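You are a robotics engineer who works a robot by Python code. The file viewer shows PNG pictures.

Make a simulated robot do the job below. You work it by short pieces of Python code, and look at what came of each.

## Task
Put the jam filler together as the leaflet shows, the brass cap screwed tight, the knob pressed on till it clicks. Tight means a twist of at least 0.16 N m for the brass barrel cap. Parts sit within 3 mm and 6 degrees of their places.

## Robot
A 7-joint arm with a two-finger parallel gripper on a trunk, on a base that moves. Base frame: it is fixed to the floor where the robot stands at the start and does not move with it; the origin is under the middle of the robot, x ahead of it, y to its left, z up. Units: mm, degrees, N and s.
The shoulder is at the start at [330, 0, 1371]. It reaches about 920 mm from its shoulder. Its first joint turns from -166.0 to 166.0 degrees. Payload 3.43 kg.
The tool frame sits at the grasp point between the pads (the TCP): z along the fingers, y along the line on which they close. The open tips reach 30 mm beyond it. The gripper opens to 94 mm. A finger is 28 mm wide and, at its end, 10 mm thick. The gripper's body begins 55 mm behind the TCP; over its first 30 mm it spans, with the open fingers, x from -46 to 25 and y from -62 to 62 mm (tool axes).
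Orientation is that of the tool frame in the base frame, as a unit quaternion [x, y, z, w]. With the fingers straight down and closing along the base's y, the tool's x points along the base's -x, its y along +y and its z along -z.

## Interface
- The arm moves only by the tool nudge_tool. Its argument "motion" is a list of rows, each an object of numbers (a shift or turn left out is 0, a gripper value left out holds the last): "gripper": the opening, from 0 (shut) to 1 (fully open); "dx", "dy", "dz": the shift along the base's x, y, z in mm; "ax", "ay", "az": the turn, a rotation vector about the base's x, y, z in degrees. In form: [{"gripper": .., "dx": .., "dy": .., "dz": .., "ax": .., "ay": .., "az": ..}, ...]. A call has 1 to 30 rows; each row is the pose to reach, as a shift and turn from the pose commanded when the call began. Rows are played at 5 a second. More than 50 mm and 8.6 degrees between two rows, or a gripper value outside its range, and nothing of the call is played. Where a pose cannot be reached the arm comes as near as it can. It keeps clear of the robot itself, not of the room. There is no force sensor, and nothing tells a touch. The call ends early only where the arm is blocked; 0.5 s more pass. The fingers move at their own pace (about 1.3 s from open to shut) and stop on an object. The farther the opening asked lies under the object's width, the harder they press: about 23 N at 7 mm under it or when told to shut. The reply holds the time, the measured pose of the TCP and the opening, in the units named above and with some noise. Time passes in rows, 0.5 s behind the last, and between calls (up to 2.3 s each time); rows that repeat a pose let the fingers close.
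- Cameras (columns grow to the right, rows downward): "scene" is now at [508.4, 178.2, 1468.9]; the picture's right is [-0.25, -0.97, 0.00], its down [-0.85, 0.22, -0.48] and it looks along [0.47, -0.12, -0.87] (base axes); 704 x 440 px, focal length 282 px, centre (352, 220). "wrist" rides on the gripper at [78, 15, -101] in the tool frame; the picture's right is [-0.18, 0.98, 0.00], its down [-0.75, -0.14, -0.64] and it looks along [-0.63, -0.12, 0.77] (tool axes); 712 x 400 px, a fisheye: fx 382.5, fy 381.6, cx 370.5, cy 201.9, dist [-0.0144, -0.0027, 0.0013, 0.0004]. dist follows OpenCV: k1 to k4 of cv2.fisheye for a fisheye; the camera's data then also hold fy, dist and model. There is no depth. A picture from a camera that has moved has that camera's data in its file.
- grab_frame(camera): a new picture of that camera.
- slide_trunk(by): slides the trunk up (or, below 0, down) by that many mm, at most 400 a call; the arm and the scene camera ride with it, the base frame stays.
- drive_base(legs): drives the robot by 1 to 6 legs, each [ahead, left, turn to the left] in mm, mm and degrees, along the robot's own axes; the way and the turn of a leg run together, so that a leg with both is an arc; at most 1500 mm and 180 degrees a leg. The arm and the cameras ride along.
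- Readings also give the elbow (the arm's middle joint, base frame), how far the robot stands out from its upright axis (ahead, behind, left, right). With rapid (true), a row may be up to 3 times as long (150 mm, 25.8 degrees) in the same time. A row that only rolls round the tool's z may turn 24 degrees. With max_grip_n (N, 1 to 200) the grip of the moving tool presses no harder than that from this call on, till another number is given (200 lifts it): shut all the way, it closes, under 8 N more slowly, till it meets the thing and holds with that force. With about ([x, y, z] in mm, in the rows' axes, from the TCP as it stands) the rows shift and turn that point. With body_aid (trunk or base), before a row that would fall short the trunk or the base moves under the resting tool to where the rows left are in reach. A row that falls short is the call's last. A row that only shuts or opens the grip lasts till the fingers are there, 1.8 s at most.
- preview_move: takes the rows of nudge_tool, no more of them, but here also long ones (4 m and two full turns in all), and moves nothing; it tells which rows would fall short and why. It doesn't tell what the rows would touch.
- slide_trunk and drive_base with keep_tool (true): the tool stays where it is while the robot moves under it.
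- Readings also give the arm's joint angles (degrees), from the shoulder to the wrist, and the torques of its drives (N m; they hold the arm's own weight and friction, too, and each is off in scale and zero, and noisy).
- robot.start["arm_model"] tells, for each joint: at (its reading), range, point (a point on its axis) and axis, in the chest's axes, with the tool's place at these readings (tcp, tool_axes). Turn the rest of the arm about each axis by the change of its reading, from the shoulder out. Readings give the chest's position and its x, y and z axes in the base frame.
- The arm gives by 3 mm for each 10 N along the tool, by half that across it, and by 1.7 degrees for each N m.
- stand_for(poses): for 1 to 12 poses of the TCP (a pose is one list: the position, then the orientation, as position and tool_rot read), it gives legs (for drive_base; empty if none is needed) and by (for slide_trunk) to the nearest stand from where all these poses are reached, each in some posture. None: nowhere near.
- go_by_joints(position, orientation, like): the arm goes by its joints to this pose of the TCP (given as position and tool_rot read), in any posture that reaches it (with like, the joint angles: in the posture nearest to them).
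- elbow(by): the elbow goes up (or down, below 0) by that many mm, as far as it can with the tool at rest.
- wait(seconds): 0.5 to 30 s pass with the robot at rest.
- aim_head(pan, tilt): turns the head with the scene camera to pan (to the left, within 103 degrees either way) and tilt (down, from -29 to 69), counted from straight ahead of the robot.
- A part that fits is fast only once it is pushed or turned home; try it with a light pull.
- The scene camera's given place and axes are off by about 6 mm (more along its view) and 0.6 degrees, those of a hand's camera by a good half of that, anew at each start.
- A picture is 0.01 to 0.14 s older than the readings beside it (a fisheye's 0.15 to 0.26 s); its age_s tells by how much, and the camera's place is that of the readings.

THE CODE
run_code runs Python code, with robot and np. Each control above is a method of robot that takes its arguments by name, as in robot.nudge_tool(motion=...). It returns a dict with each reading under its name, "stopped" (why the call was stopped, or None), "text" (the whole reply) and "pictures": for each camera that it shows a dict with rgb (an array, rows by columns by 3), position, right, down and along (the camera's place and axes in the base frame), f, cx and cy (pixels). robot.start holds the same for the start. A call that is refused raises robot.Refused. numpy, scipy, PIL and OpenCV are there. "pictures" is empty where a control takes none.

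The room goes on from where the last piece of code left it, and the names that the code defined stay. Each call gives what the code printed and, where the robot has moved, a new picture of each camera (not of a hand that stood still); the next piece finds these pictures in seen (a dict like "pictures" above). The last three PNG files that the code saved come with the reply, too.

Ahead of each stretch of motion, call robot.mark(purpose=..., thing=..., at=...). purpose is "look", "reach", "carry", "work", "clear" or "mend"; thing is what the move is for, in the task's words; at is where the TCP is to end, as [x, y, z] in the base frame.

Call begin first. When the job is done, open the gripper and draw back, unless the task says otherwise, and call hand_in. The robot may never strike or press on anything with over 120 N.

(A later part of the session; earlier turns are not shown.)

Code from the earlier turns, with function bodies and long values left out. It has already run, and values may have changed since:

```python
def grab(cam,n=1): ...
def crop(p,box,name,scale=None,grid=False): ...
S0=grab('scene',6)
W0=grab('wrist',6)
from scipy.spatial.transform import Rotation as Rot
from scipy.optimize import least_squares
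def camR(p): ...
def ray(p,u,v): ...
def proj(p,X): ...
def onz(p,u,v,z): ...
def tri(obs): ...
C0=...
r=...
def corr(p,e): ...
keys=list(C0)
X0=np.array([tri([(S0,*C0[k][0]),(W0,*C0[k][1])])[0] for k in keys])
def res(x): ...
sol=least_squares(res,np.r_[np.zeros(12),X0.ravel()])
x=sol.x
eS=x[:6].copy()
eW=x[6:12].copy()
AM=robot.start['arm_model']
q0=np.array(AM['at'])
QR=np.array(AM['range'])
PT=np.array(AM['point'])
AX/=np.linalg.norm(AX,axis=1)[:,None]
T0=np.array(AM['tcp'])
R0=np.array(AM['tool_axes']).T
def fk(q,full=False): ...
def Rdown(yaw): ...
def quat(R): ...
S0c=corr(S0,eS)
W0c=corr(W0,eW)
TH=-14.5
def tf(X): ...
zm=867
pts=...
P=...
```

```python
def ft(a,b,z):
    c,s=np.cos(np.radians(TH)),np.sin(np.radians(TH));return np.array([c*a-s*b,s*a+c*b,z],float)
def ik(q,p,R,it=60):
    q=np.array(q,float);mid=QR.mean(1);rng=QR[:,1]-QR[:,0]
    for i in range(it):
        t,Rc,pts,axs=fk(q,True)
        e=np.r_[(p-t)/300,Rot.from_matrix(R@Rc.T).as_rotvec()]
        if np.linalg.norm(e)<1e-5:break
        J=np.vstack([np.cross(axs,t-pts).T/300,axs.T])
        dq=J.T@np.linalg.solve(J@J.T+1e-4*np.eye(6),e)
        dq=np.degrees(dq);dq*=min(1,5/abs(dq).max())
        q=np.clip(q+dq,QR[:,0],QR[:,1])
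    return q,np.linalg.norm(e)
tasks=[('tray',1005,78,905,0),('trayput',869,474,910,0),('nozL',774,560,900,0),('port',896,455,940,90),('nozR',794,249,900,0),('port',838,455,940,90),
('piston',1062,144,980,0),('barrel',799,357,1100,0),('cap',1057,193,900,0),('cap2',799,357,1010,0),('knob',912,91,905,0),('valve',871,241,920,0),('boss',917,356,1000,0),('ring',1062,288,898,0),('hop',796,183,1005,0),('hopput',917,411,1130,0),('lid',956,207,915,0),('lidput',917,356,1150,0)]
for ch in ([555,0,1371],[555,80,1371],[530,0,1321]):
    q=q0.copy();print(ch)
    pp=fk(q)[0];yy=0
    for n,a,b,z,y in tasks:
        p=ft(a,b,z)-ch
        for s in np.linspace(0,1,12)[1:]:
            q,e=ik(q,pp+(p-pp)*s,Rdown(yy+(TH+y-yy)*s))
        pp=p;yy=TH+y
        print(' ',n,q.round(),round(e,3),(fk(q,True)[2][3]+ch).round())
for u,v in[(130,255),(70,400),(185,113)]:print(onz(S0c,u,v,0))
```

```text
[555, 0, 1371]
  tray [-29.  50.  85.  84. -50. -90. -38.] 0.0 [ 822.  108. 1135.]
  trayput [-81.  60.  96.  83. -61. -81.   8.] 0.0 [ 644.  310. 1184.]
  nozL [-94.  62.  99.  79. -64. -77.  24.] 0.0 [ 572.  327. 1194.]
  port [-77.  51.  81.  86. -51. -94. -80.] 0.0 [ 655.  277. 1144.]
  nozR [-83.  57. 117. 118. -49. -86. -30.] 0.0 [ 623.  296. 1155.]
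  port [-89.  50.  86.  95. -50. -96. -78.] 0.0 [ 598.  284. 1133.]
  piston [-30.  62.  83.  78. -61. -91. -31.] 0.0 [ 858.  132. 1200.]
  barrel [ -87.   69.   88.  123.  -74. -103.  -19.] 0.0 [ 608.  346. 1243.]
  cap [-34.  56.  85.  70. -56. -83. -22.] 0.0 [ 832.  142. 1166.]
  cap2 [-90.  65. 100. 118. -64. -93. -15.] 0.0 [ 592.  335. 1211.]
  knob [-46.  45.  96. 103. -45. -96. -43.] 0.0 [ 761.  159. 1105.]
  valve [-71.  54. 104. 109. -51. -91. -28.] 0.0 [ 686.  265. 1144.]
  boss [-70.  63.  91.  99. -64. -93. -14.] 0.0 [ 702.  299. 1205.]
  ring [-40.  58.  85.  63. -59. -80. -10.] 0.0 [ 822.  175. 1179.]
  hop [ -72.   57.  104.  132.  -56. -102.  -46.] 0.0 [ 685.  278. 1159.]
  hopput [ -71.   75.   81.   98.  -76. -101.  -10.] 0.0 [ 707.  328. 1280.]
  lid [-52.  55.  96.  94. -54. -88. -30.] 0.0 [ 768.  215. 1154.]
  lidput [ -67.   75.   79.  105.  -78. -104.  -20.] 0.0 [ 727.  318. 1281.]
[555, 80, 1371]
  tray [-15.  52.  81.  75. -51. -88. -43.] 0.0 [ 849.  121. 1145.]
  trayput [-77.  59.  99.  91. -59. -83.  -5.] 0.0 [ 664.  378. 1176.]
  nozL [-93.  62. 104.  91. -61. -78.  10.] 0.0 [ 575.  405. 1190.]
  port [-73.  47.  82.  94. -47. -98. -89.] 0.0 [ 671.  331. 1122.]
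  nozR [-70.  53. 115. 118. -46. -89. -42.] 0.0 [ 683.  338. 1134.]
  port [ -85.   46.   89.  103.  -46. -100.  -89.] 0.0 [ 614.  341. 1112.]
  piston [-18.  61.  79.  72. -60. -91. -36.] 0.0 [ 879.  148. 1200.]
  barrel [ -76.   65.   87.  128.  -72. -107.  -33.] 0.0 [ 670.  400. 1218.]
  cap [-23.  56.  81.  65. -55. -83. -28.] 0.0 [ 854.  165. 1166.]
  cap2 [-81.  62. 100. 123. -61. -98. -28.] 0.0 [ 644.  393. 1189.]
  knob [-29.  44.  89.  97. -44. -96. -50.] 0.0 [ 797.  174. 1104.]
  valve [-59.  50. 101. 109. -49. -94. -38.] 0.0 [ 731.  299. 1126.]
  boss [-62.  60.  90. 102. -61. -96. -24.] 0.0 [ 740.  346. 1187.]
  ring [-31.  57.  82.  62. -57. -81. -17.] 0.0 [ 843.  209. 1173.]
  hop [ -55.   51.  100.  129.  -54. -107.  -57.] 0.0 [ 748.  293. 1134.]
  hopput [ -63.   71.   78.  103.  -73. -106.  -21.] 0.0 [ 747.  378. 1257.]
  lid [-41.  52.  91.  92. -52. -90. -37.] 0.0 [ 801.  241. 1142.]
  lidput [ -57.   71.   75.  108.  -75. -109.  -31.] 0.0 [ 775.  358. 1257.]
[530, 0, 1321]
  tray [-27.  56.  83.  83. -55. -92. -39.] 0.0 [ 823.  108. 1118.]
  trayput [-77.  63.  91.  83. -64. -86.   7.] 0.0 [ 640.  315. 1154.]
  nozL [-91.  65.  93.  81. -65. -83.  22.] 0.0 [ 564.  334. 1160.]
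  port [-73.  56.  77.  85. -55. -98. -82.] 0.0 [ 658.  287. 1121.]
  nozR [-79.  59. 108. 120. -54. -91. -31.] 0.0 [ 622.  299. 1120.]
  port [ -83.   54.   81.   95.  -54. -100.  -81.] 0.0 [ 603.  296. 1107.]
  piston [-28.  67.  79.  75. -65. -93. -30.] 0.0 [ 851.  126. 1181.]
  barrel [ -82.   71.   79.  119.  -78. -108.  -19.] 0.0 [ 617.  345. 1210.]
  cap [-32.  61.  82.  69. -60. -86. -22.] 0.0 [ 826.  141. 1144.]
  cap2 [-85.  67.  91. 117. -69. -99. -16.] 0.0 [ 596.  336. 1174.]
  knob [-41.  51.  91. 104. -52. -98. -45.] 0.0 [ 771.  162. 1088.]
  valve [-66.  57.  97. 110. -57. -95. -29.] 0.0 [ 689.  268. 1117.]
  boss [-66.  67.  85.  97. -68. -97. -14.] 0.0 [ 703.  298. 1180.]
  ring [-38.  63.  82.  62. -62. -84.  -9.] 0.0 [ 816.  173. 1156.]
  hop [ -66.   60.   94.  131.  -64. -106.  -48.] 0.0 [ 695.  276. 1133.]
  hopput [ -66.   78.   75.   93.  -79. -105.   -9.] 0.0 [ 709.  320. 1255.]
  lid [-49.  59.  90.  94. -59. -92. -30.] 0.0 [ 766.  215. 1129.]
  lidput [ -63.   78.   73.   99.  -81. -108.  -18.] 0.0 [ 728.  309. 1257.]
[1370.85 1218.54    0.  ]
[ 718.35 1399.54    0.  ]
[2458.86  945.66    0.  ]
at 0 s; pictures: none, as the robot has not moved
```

```python
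robot.mark(purpose='reach',thing='the jam filler and its parts on the table',at=[896,402,1242])
r=robot.drive_base(legs=[[225,0,0]])
print(r['text'])
S1=grab('scene',6);W1=grab('wrist',6)
for p in (S1,W1): print({k:v for k,v in p.items() if k!='rgb'})
```

```text
t: 2.6
position: [899.1, 402.7, 1243.2]
tool_rot: [-0.001, 1.0, 0.0, -0.001]
finger_gap: 94.1
joint angles: [-90.5, 82.5, 67.6, 82.8, -79.1, -111.0, 11.2]
joint torques: [-0.64, 19.93, -7.87, 1.87, -0.78, -0.01, 0.15]
elbow: [589.4, 372.7, 1337.4]
trunk travel left (down, up): [-566.0, 44.0]
robot x, y, heading: [228.1, 5.0, -0.0]
stands out: [717.0, 450.0, 511.0, 290.0]
chest position: [558.2, -0.4, 1370.8]
chest axes: [[1.0, 0.0015, -0.0002], [-0.0015, 1.0, -0.0002], [0.0002, 0.0002, 1.0]]
head pan, tilt: [-14.5, 61.0]
{'position': array([ 736.4,  179. , 1468.9]), 'right': array([-0.25, -0.97,  0.  ]), 'down': array([-0.85,  0.22, -0.48]), 'along': array([ 0.47, -0.12, -0.87]), 'f': 281.9, 'cx': 352.0, 'cy': 220.0, 'age_s': 0.034}
{'position': array([ 821.4,  419. , 1343.9]), 'right': array([ 0.18,  0.98, -0.  ]), 'down': array([ 0.75, -0.14,  0.64]), 'along': array([ 0.63, -0.12, -0.77]), 'f': 382.5, 'cx': 370.5, 'cy': 201.9, 'fy': 381.6, 'dist': array([-0.01, -0.  ,  0.  ,  0.  ]), 'model': 'fisheye', 'age_s': 0.195}
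at 3 s; pictures: scene, wrist
```

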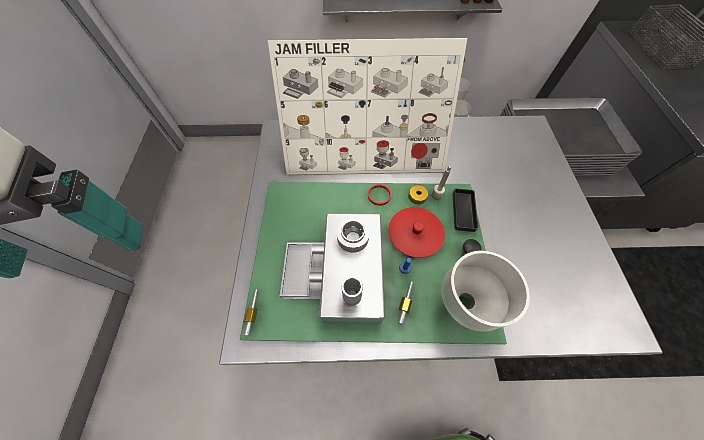

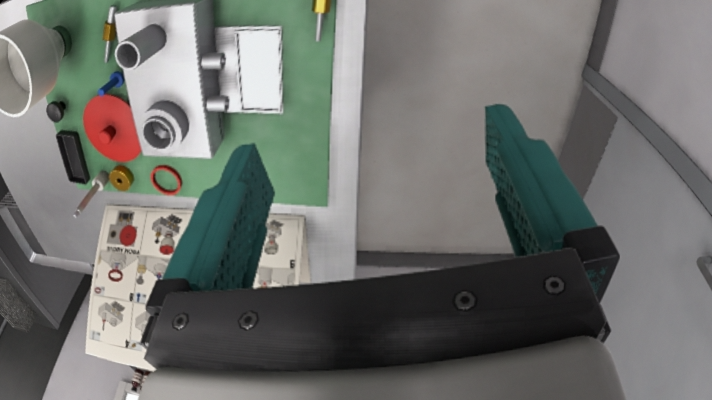

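```python
crop(S1,(265,35,475,180),'a.png',scale=8)
crop(S1,(235,170,395,350),'b.png',grid=10,scale=8)
crop(S1,(380,160,540,350),'c.png',grid=10,scale=8)
```

```text
at 3 s; pictures: a.png, b.png, c.png
```

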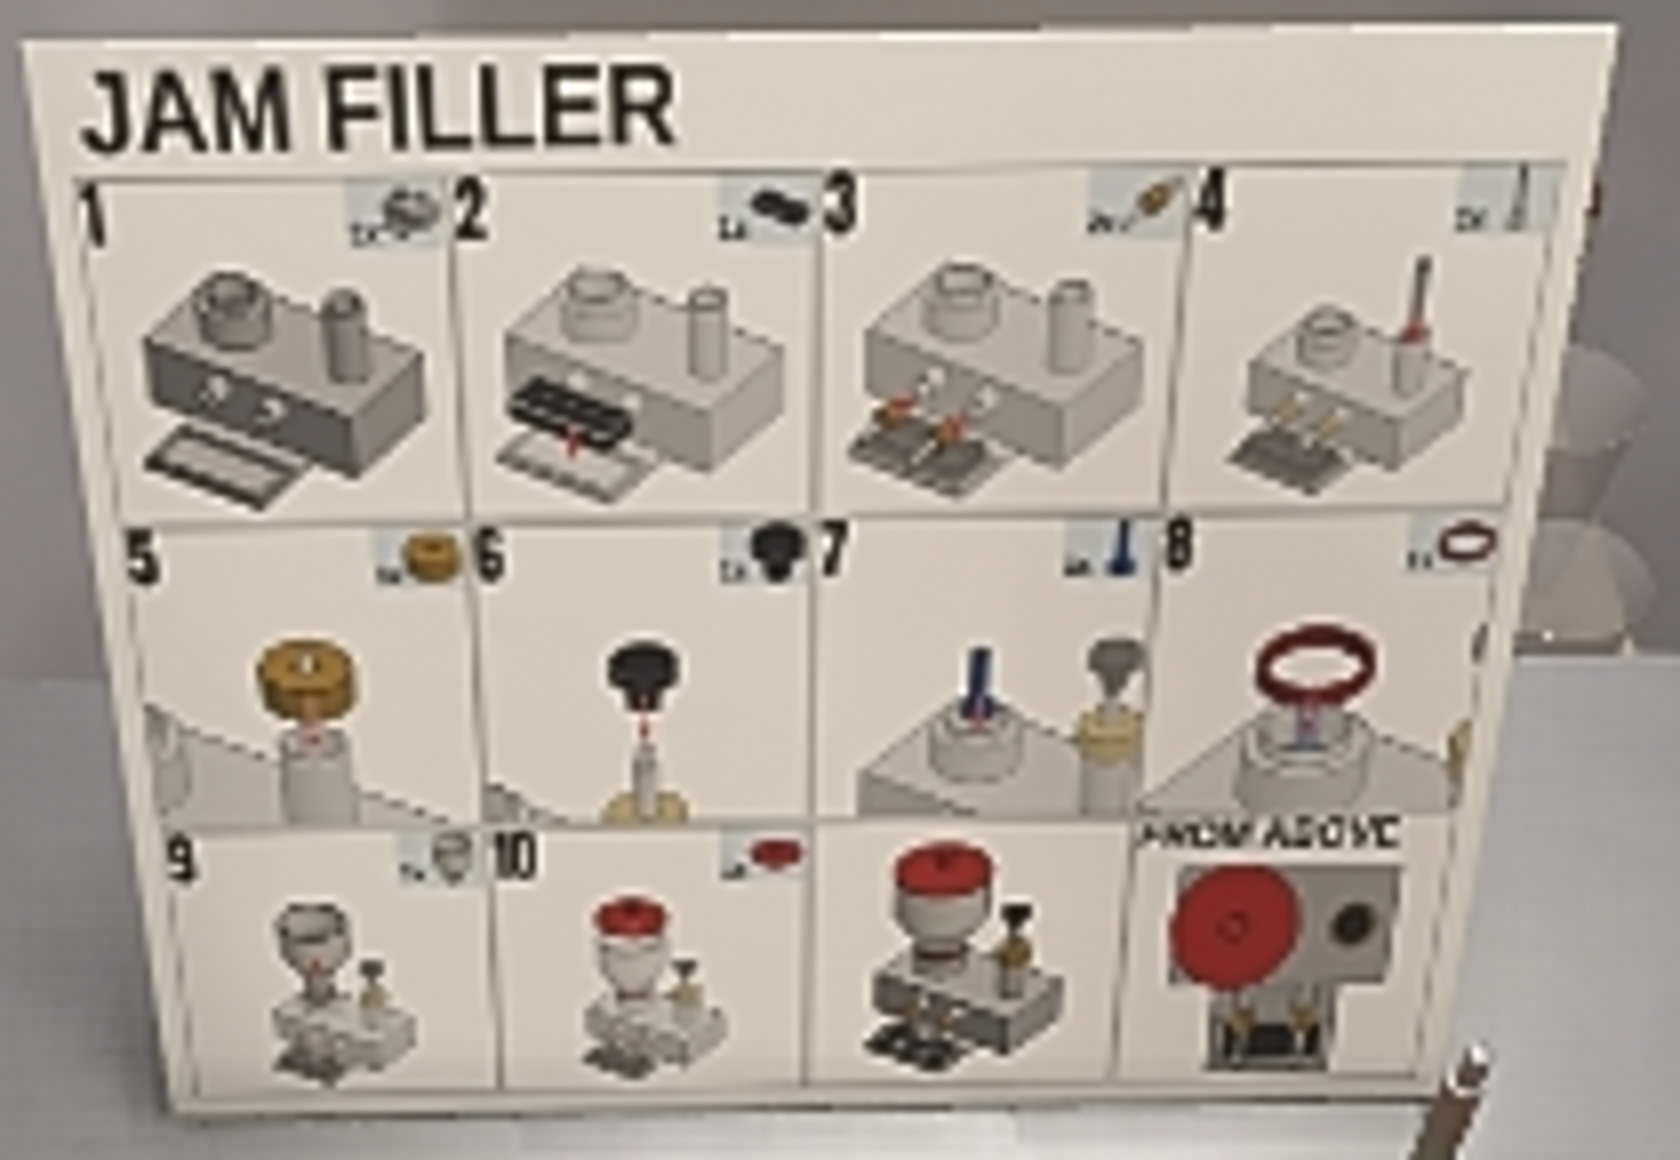

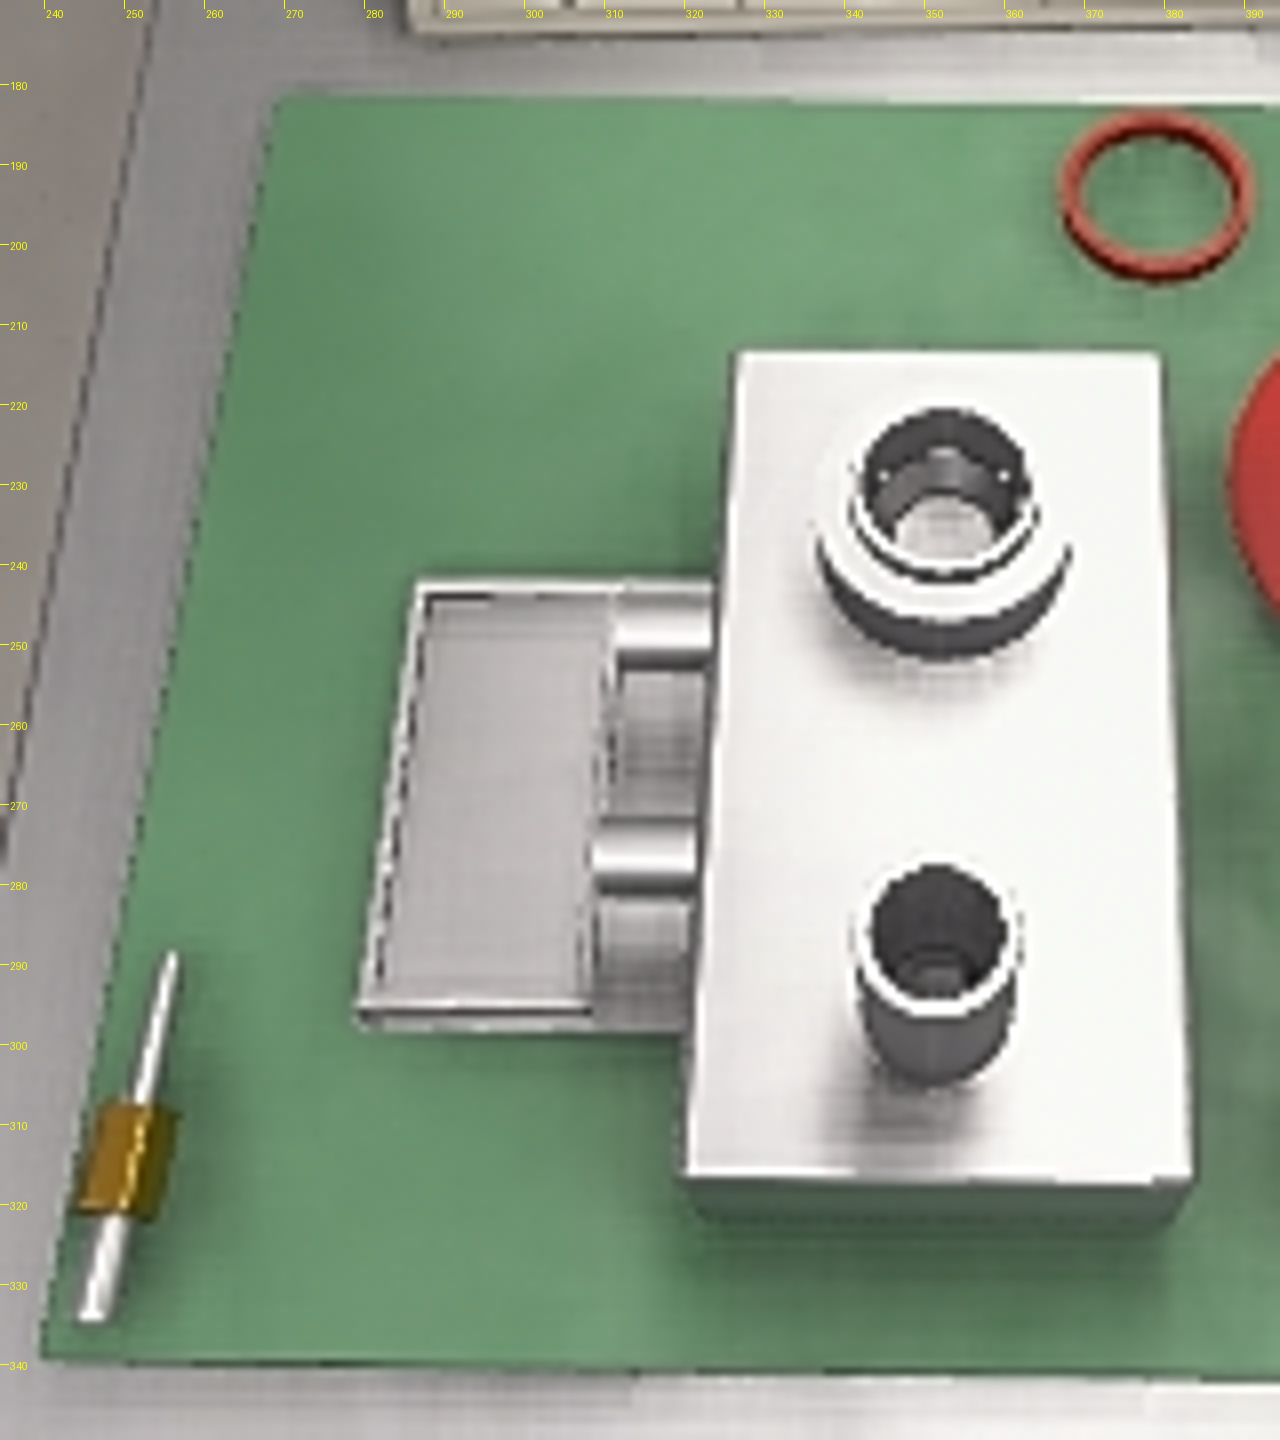

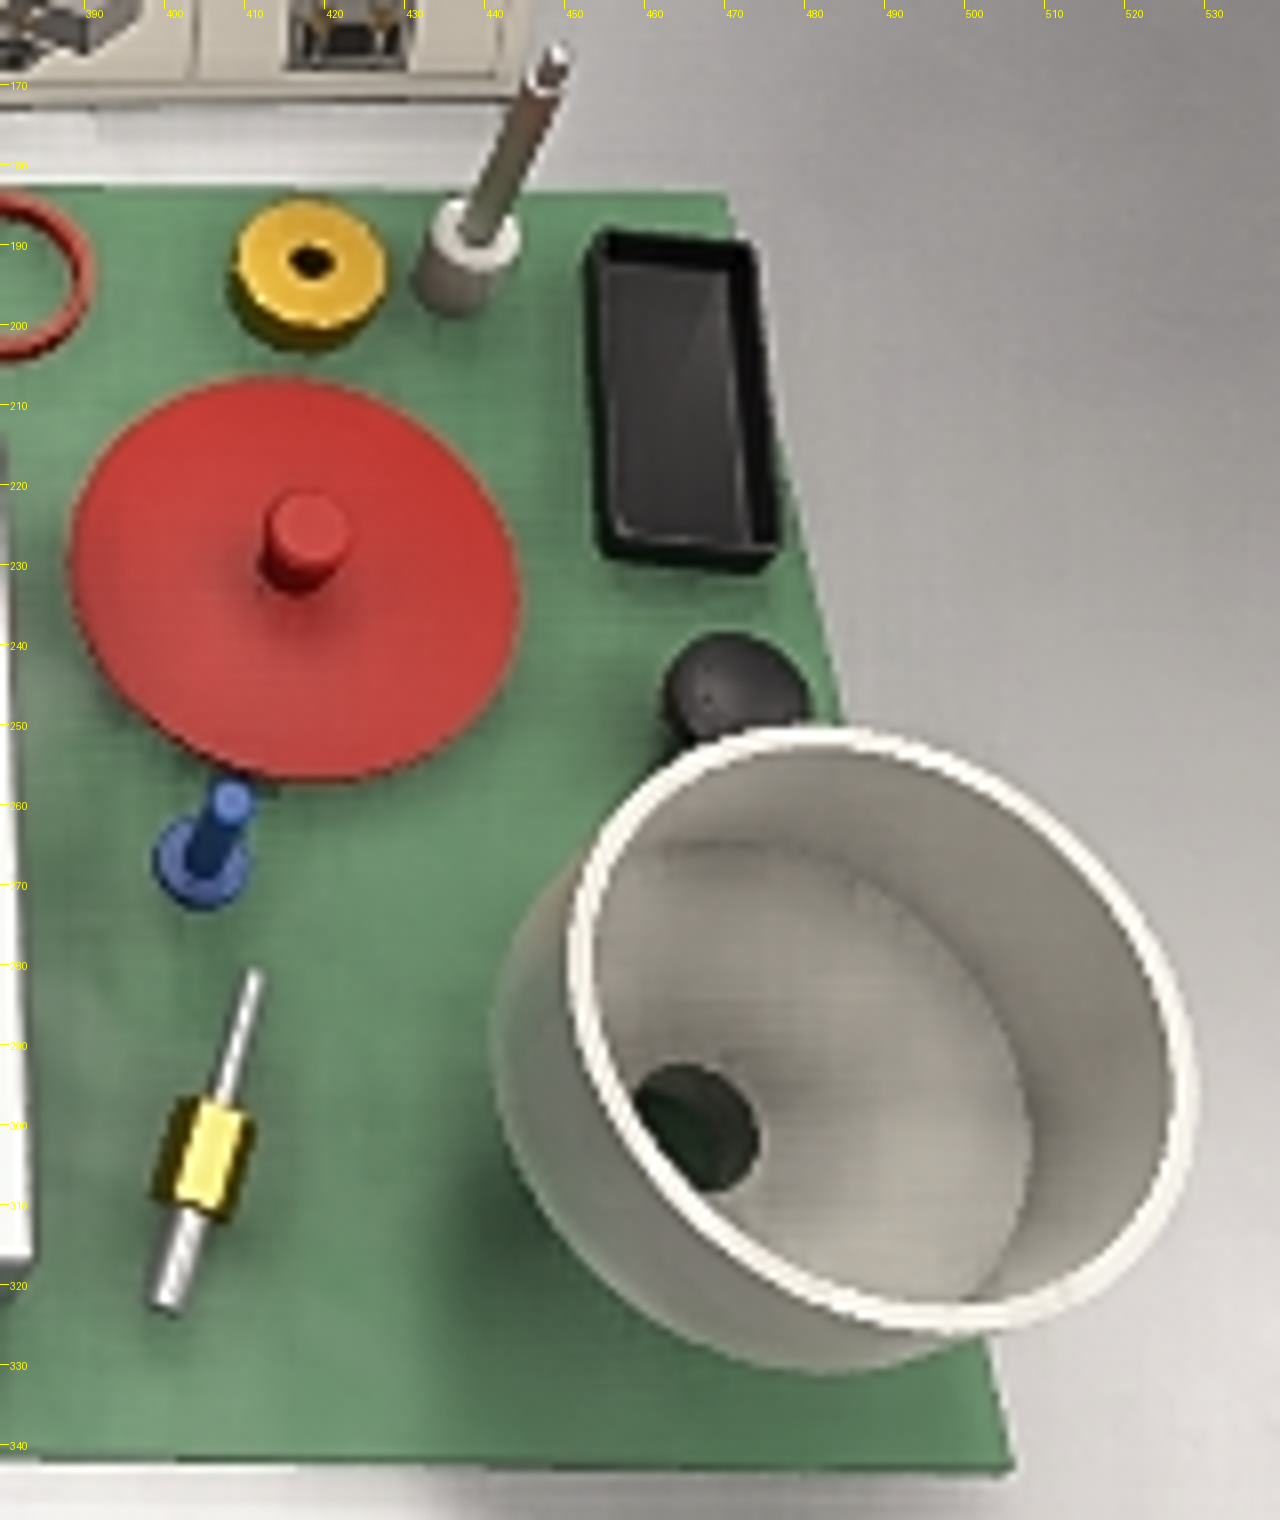

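```python
crop(W1,(0,0,190,230),'a.png',grid=10,scale=7)
crop(W1,(170,0,360,230),'b.png',grid=10,scale=7)
crop(W1,(70,190,330,400),'c.png',grid=10,scale=6)
```

```text
at 3 s; pictures: a.png, b.png, c.png
```

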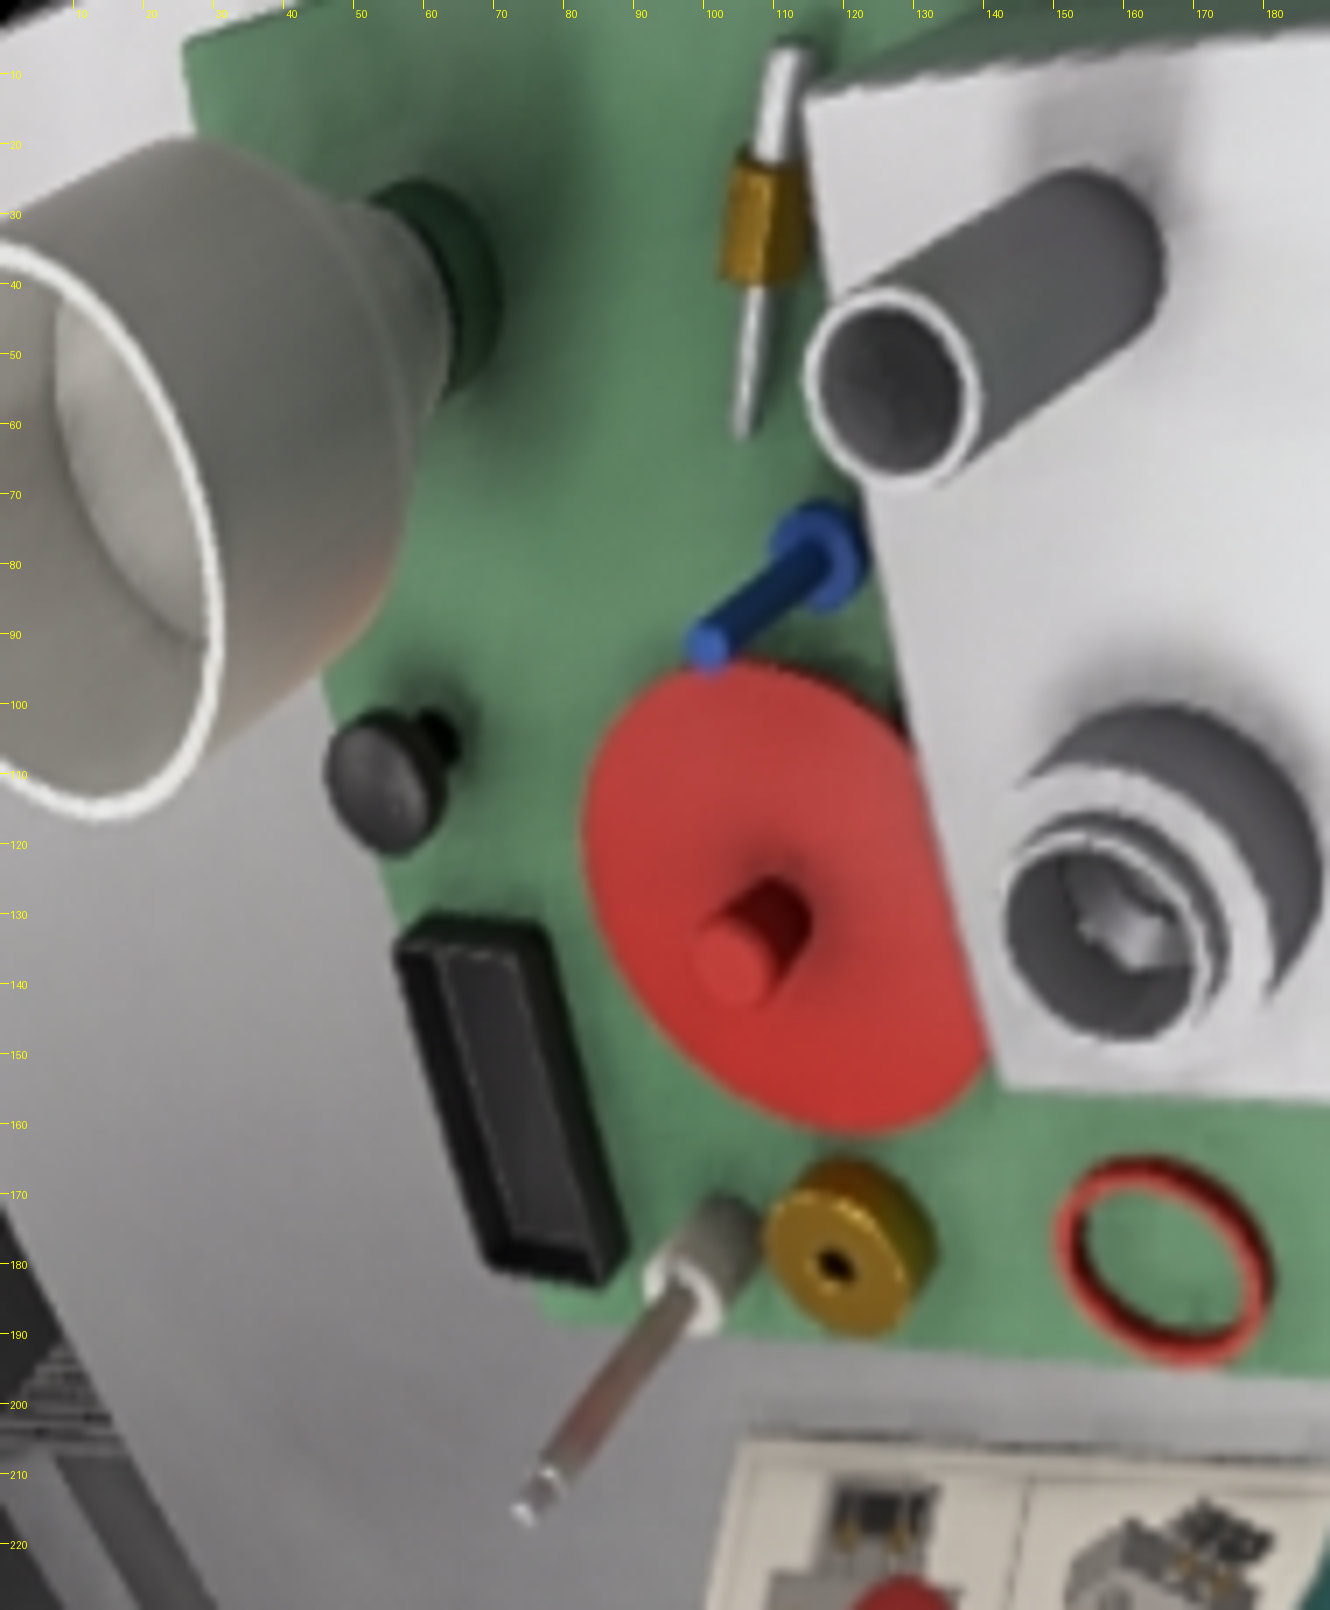

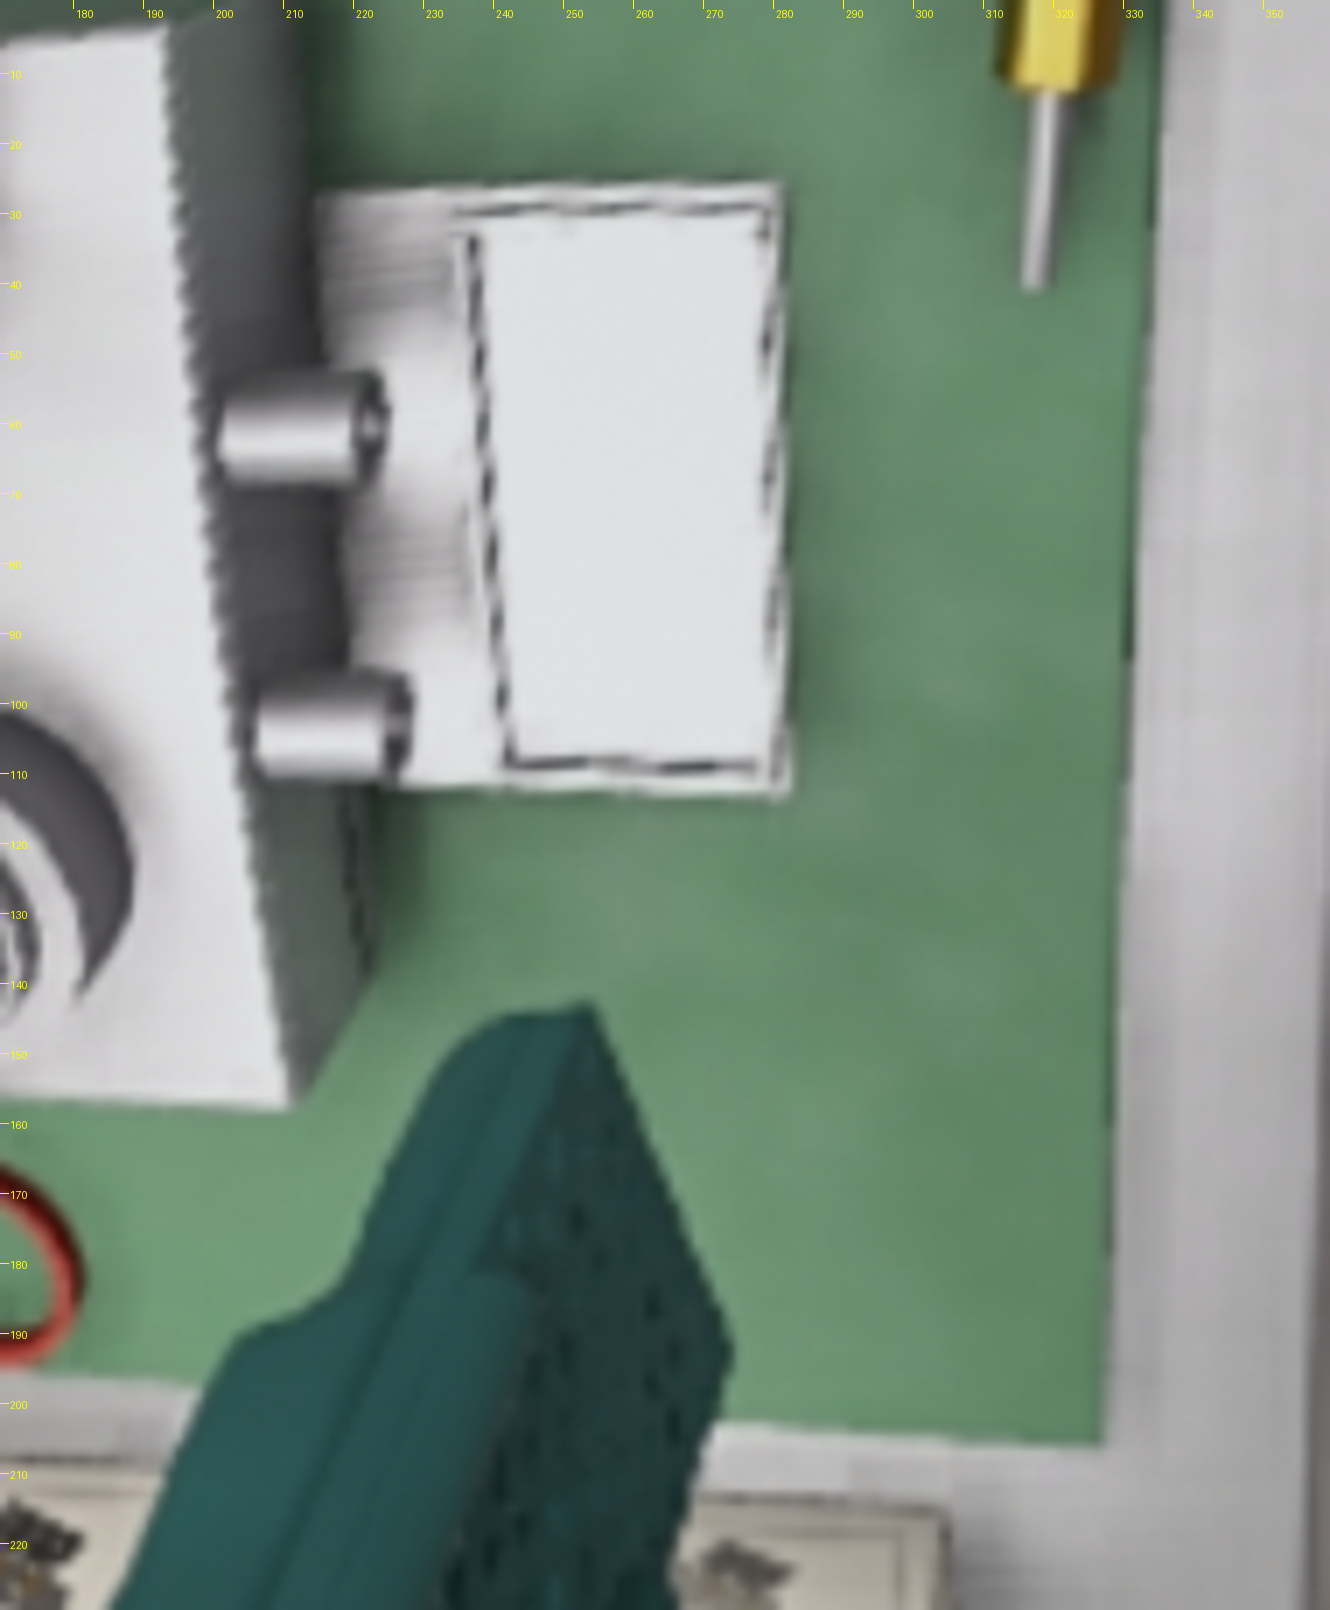

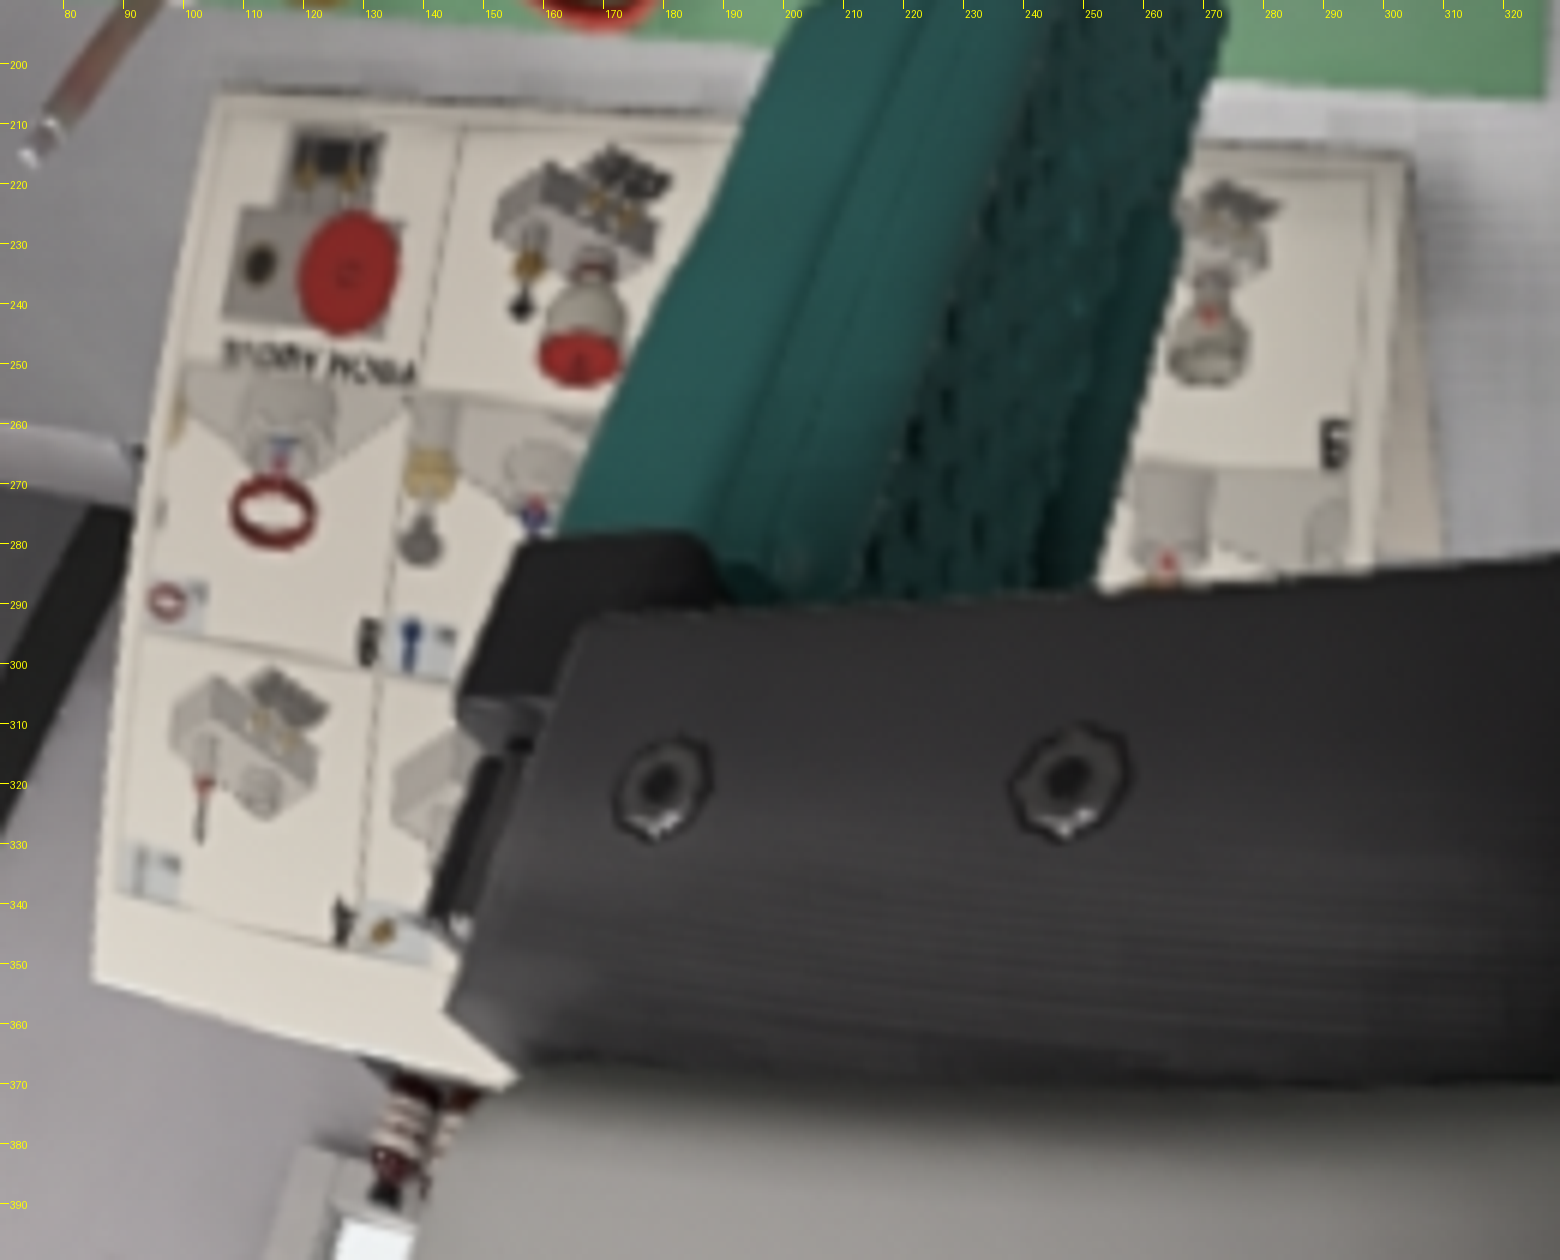

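```python
VIEWS={'S0':S0,'W0':W0,'S1':S1,'W1':W1}
OBS={'S0':{k:v[0] for k,v in C0.items() if k not in('port2','hop')},'W0':{k:v[1] for k,v in C0.items() if k not in('port2','hop','frameNL','frameFL')}}
OBS['S0'].update(matFL=(259.5,121.5),matFR=(435.3,122.5),bodyNL=(298.5,212),bodyFR=(352.5,139),barrel=(323.2,179.5),boss=(327.6,146),ring=(354.8,129.3),cap=(388.5,127.3),leafL=(274.3,116),nozLb=(237.8,232),nozRb=(367.5,222.5),trayFL=(419.5,124.7),trayFR=(436.8,125.3))
OBS['W0'].update(nozLb=(361.5,130.5),nozRb=(169.5,137.5))
OBS['S1']=dict(matFL=(269.1,181.6),matNL=(239.5,339.1),bodyFL=(326.6,213.5),bodyFR=(379.5,213.75),bodyNL=(320.25,316.5),bodyNR=(383.5,317.1),barrel=(351.75,286.1),boss=(352.5,230.4),ring=(379.1,193.5),nozL=(256.1,288.5),nozLb=(245.9,334.3),leafL=(285.9,173.6),frameFL=(286.6,242.1),frameNL=(279.1,295.5),
 matFR=(470.1,184),matNR=(506.4,343.1),cap=(418.5,192.1),rod=(449,166),lidknob=(418.1,225.4),valve=(408.4,259.5),nozR=(411.4,280.75),nozRb=(400.4,323),knob=(471.75,245.75),leafR=(444.5,171.75),trayFL=(454.5,188.1),trayFR=(473.5,189.25),trayNR=(477.25,227.6),trayNL=(456.4,226.4),leafTR=(466.6,37.5))
OBS['W1']=dict(matNR=(25.5,5.9),bodyNR=(114.2,13.9),bodyFR=(142.8,154.8),barrel=(126.9,55.1),boss=(156.9,134.2),ring=(164.9,180.6),cap=(118.8,180.4),rod=(74.4,215.6),lidknob=(104.1,137.4),valve=(100.6,92.1),nozR=(105.6,62.1),nozRb=(112.8,5.9),knob=(53.5,111.9),matFR=(77.4,188.4),leafR=(104.9,204.9),trayNR=(55.5,135.2),trayFR=(68.5,181.2),trayFL=(85.6,183.8),trayNL=(73.5,135.6),
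 bodyFL=(211.1,157.9),bodyNL=(192.9,3.4),matFL=(327.2,205.9),nozL=(317.6,41.1),leafL=(304.6,215.6),leafTR=(84.8,352.8))
LEVEL=[['matNL','matNR','matFL','matFR'],['bodyNL','bodyNR','bodyFL','bodyFR']]
from scipy.sparse import lil_matrix
def BA(verbose=True,sp=0.7,sr=0.12,extra=None):
    global eS,eW,PTS,VE,CV
    vs=list(OBS); keys=sorted({k for v in vs for k in OBS[v] if sum(k in OBS[w] for w in vs)>=2})
    def cam(v,x):
        i=vs.index(v); return corr(corr(VIEWS[v],x[12+6*i:18+6*i]),x[:6] if v[0]=='S' else x[6:12])
    n0=12+6*len(vs)
    x0=np.r_[eS,eW,np.zeros(6*len(vs))]
    X0=np.array([tri([(cam(v,x0),*OBS[v][k]) for v in vs if k in OBS[v]])[0] for k in keys])
    idx={v:[keys.index(k) for k in OBS[v] if k in keys] for v in vs}; uv={v:np.array([OBS[v][k] for k in OBS[v] if k in keys]) for v in vs}
    def res(x):
        X=x[n0:].reshape(-1,3);o=[]
        for i,v in enumerate(vs):
            o+=list(((proj(cam(v,x),X[idx[v]])-uv[v])/(.4 if v[0]=='S' else .6)).ravel())
            o+=list(x[12+6*i:15+6*i]/sp)+list(x[15+6*i:18+6*i]/sr)
        for L in LEVEL:
            z=np.array([X[keys.index(k),2] for k in L if k in keys]); o+=list((z-z.mean())/.15)
        o+=list(x[:3]/[4,4,7])+list(x[3:6]/.45)+list(x[6:9]/[2.5,2.5,4])+list(x[9:12]/.3)
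        if extra: o+=list(extra(x,dict(zip(keys,X))))
        return np.array(o)
    sol=least_squares(res,np.r_[x0,X0.ravel()],loss='soft_l1',f_scale=2);x=sol.x
    eS=x[:6].copy();eW=x[6:12].copy();PTS=dict(zip(keys,x[n0:].reshape(-1,3)));VE={v:x[12+6*i:18+6*i] for i,v in enumerate(vs)}
    CV={v:cam(v,x) for v in vs}
    cov=np.linalg.inv(sol.jac.T@sol.jac);sd=np.sqrt(np.diag(cov))
    print('cost',sol.cost,len(sol.fun));print('eS',eS,sd[:6]);print('eW',eW,sd[6:12])
    for v in vs:
        e=proj(CV[v],np.array([PTS[keys[i]] for i in idx[v]]))-uv[v]
        print(v,VE[v],'rms',np.sqrt((e**2).mean()).round(2),[(keys[i],ee.round(1).tolist()) for i,ee in zip(idx[v],e) if abs(ee).max()>1.3])
    if verbose:
        for i,k in enumerate(keys): print(k,PTS[k],tf(PTS[k]),sd[n0+3*i:n0+3*i+3])
BA()
```

```text
cost 19.955568877124158 222
eS [ 2.36  3.36  8.95 -0.33 -0.03  0.34] [2.81 2.79 4.05 0.21 0.23 0.21]
eW [ 0.86  1.47 -1.75 -0.24  0.2  -0.01] [2.28 2.37 3.75 0.2  0.21 0.2 ]
S0 [-0.03  0.27 -0.39 -0.05  0.    0.01] rms 0.21 []
W0 [-0.08  0.4   0.23 -0.09 -0.01 -0.01] rms 0.3 []
S1 [ 0.1  -0.17  0.48  0.03 -0.01  0.02] rms 0.16 []
W1 [ 0.15 -0.28 -0.28  0.05  0.05  0.  ] rms 0.21 []
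barrel [864.14 144.94 989.74] [800.32 356.69 989.74] [3.47 2.94 4.2 ]
bodyFL [1052.54  152.5   923.08] [980.83 411.18 923.08] [4.25 3.25 4.37]
bodyFR [1021.4    41.    923.07] [978.6  295.44 923.07] [4.21 3.57 4.37]
bodyNL [842.41 210.84 923.07] [762.79 415.04 923.07] [3.49 2.87 4.37]
bodyNR [812.1   98.9  923.07] [761.47 299.08 923.07] [3.51 3.13 4.37]
boss [980.33 112.93 959.07] [920.83 354.79 959.07] [3.92 3.21 4.47]
cap [1076.89  -79.91  882.57] [1062.6   192.27  882.57] [4.95 4.38 5.26]
frameFL [1031.11  254.89  872.58] [934.45 504.94 872.58] [5.15 3.23 6.48]
frameNL [913.58 287.1  876.5 ] [812.6  506.69 876.5 ] [4.15 3.08 5.85]
knob [ 909.42 -137.9   889.79] [914.98  94.2  889.79] [4.29 4.79 5.61]
leafL [1237.24  229.83  858.17] [1140.29  532.29  858.17] [6.05 3.56 5.67]
leafR [1134.4  -180.86  860.76] [1143.55  108.93  860.76] [5.85 5.73 6.32]
leafTR [1280.57 -215.51 1120.9 ] [1293.74  111.99 1120.9 ] [6.56 5.81 4.93]
lidknob [982.82 -39.66 899.22] [961.44 207.68 899.22] [4.3  3.94 4.91]
matFL [1219.33  275.59  862.4 ] [1111.49  572.11  862.4 ] [5.61 3.45 4.85]
matFR [1079.63 -228.34  862.4 ] [1102.41   49.25  862.4 ] [5.28 5.39 4.85]
matNL [852.54 376.23 862.39] [731.19 577.71 862.39] [3.74 3.03 4.85]
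matNR [ 713.84 -125.53  862.41] [722.54  57.2  862.41] [3.79 4.27 4.85]
nozL [941.17 332.28 874.07] [828.   557.35 874.07] [3.86 2.95 4.81]
nozLb [856.11 360.13 872.03] [738.67 563.01 872.03] [3.78 2.93 4.97]
nozR [873.76  12.71 875.46] [842.75 231.08 875.46] [3.87 3.6  4.84]
nozRb [800.03  63.18 873.54] [758.73 261.48 873.54] [3.65 3.36 4.76]
ring [1103.98   12.1   872.9 ] [1065.79  288.13  872.9 ] [4.96 3.98 5.24]
rod [1066.66 -125.23  979.62] [1064.04  145.82  979.62] [4.7  4.41 4.76]
trayFL [1065.32 -170.2   882.12] [1074.    101.96  882.12] [5.12 5.   5.47]
trayFR [1049.98 -215.39  881.96] [1070.46   54.37  881.96] [5.14 5.25 5.51]
trayNL [ 967.17 -132.13  878.28] [969.45 114.24 878.28] [4.54 4.85 5.72]
trayNR [ 951.36 -175.84  880.91] [965.09  67.96 880.91] [4.57 5.21 5.84]
valve [907.53  14.47 915.14] [875.   241.24 915.14] [3.89 3.54 4.65]
at 3 s; pictures: none, as the robot has not moved
```

```python
for p in (W0,W1): print(np.round(camR(p),4).tolist())
crop(W1,(130,130,300,340),'a.png',grid=10,scale=7)
crop(W1,(440,90,640,340),'b.png',grid=10,scale=6)
crop(S1,(0,110,170,300),'c.png',grid=10,scale=7)
```

```text
[[0.1844, 0.7542, 0.6302], [0.9829, -0.1412, -0.1185], [-0.0004, 0.6412, -0.7674]]
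[[0.1813, 0.7536, 0.6318], [0.9834, -0.1388, -0.1165], [-0.0001, 0.6425, -0.7663]]
at 3 s; pictures: a.png, b.png, c.png
```

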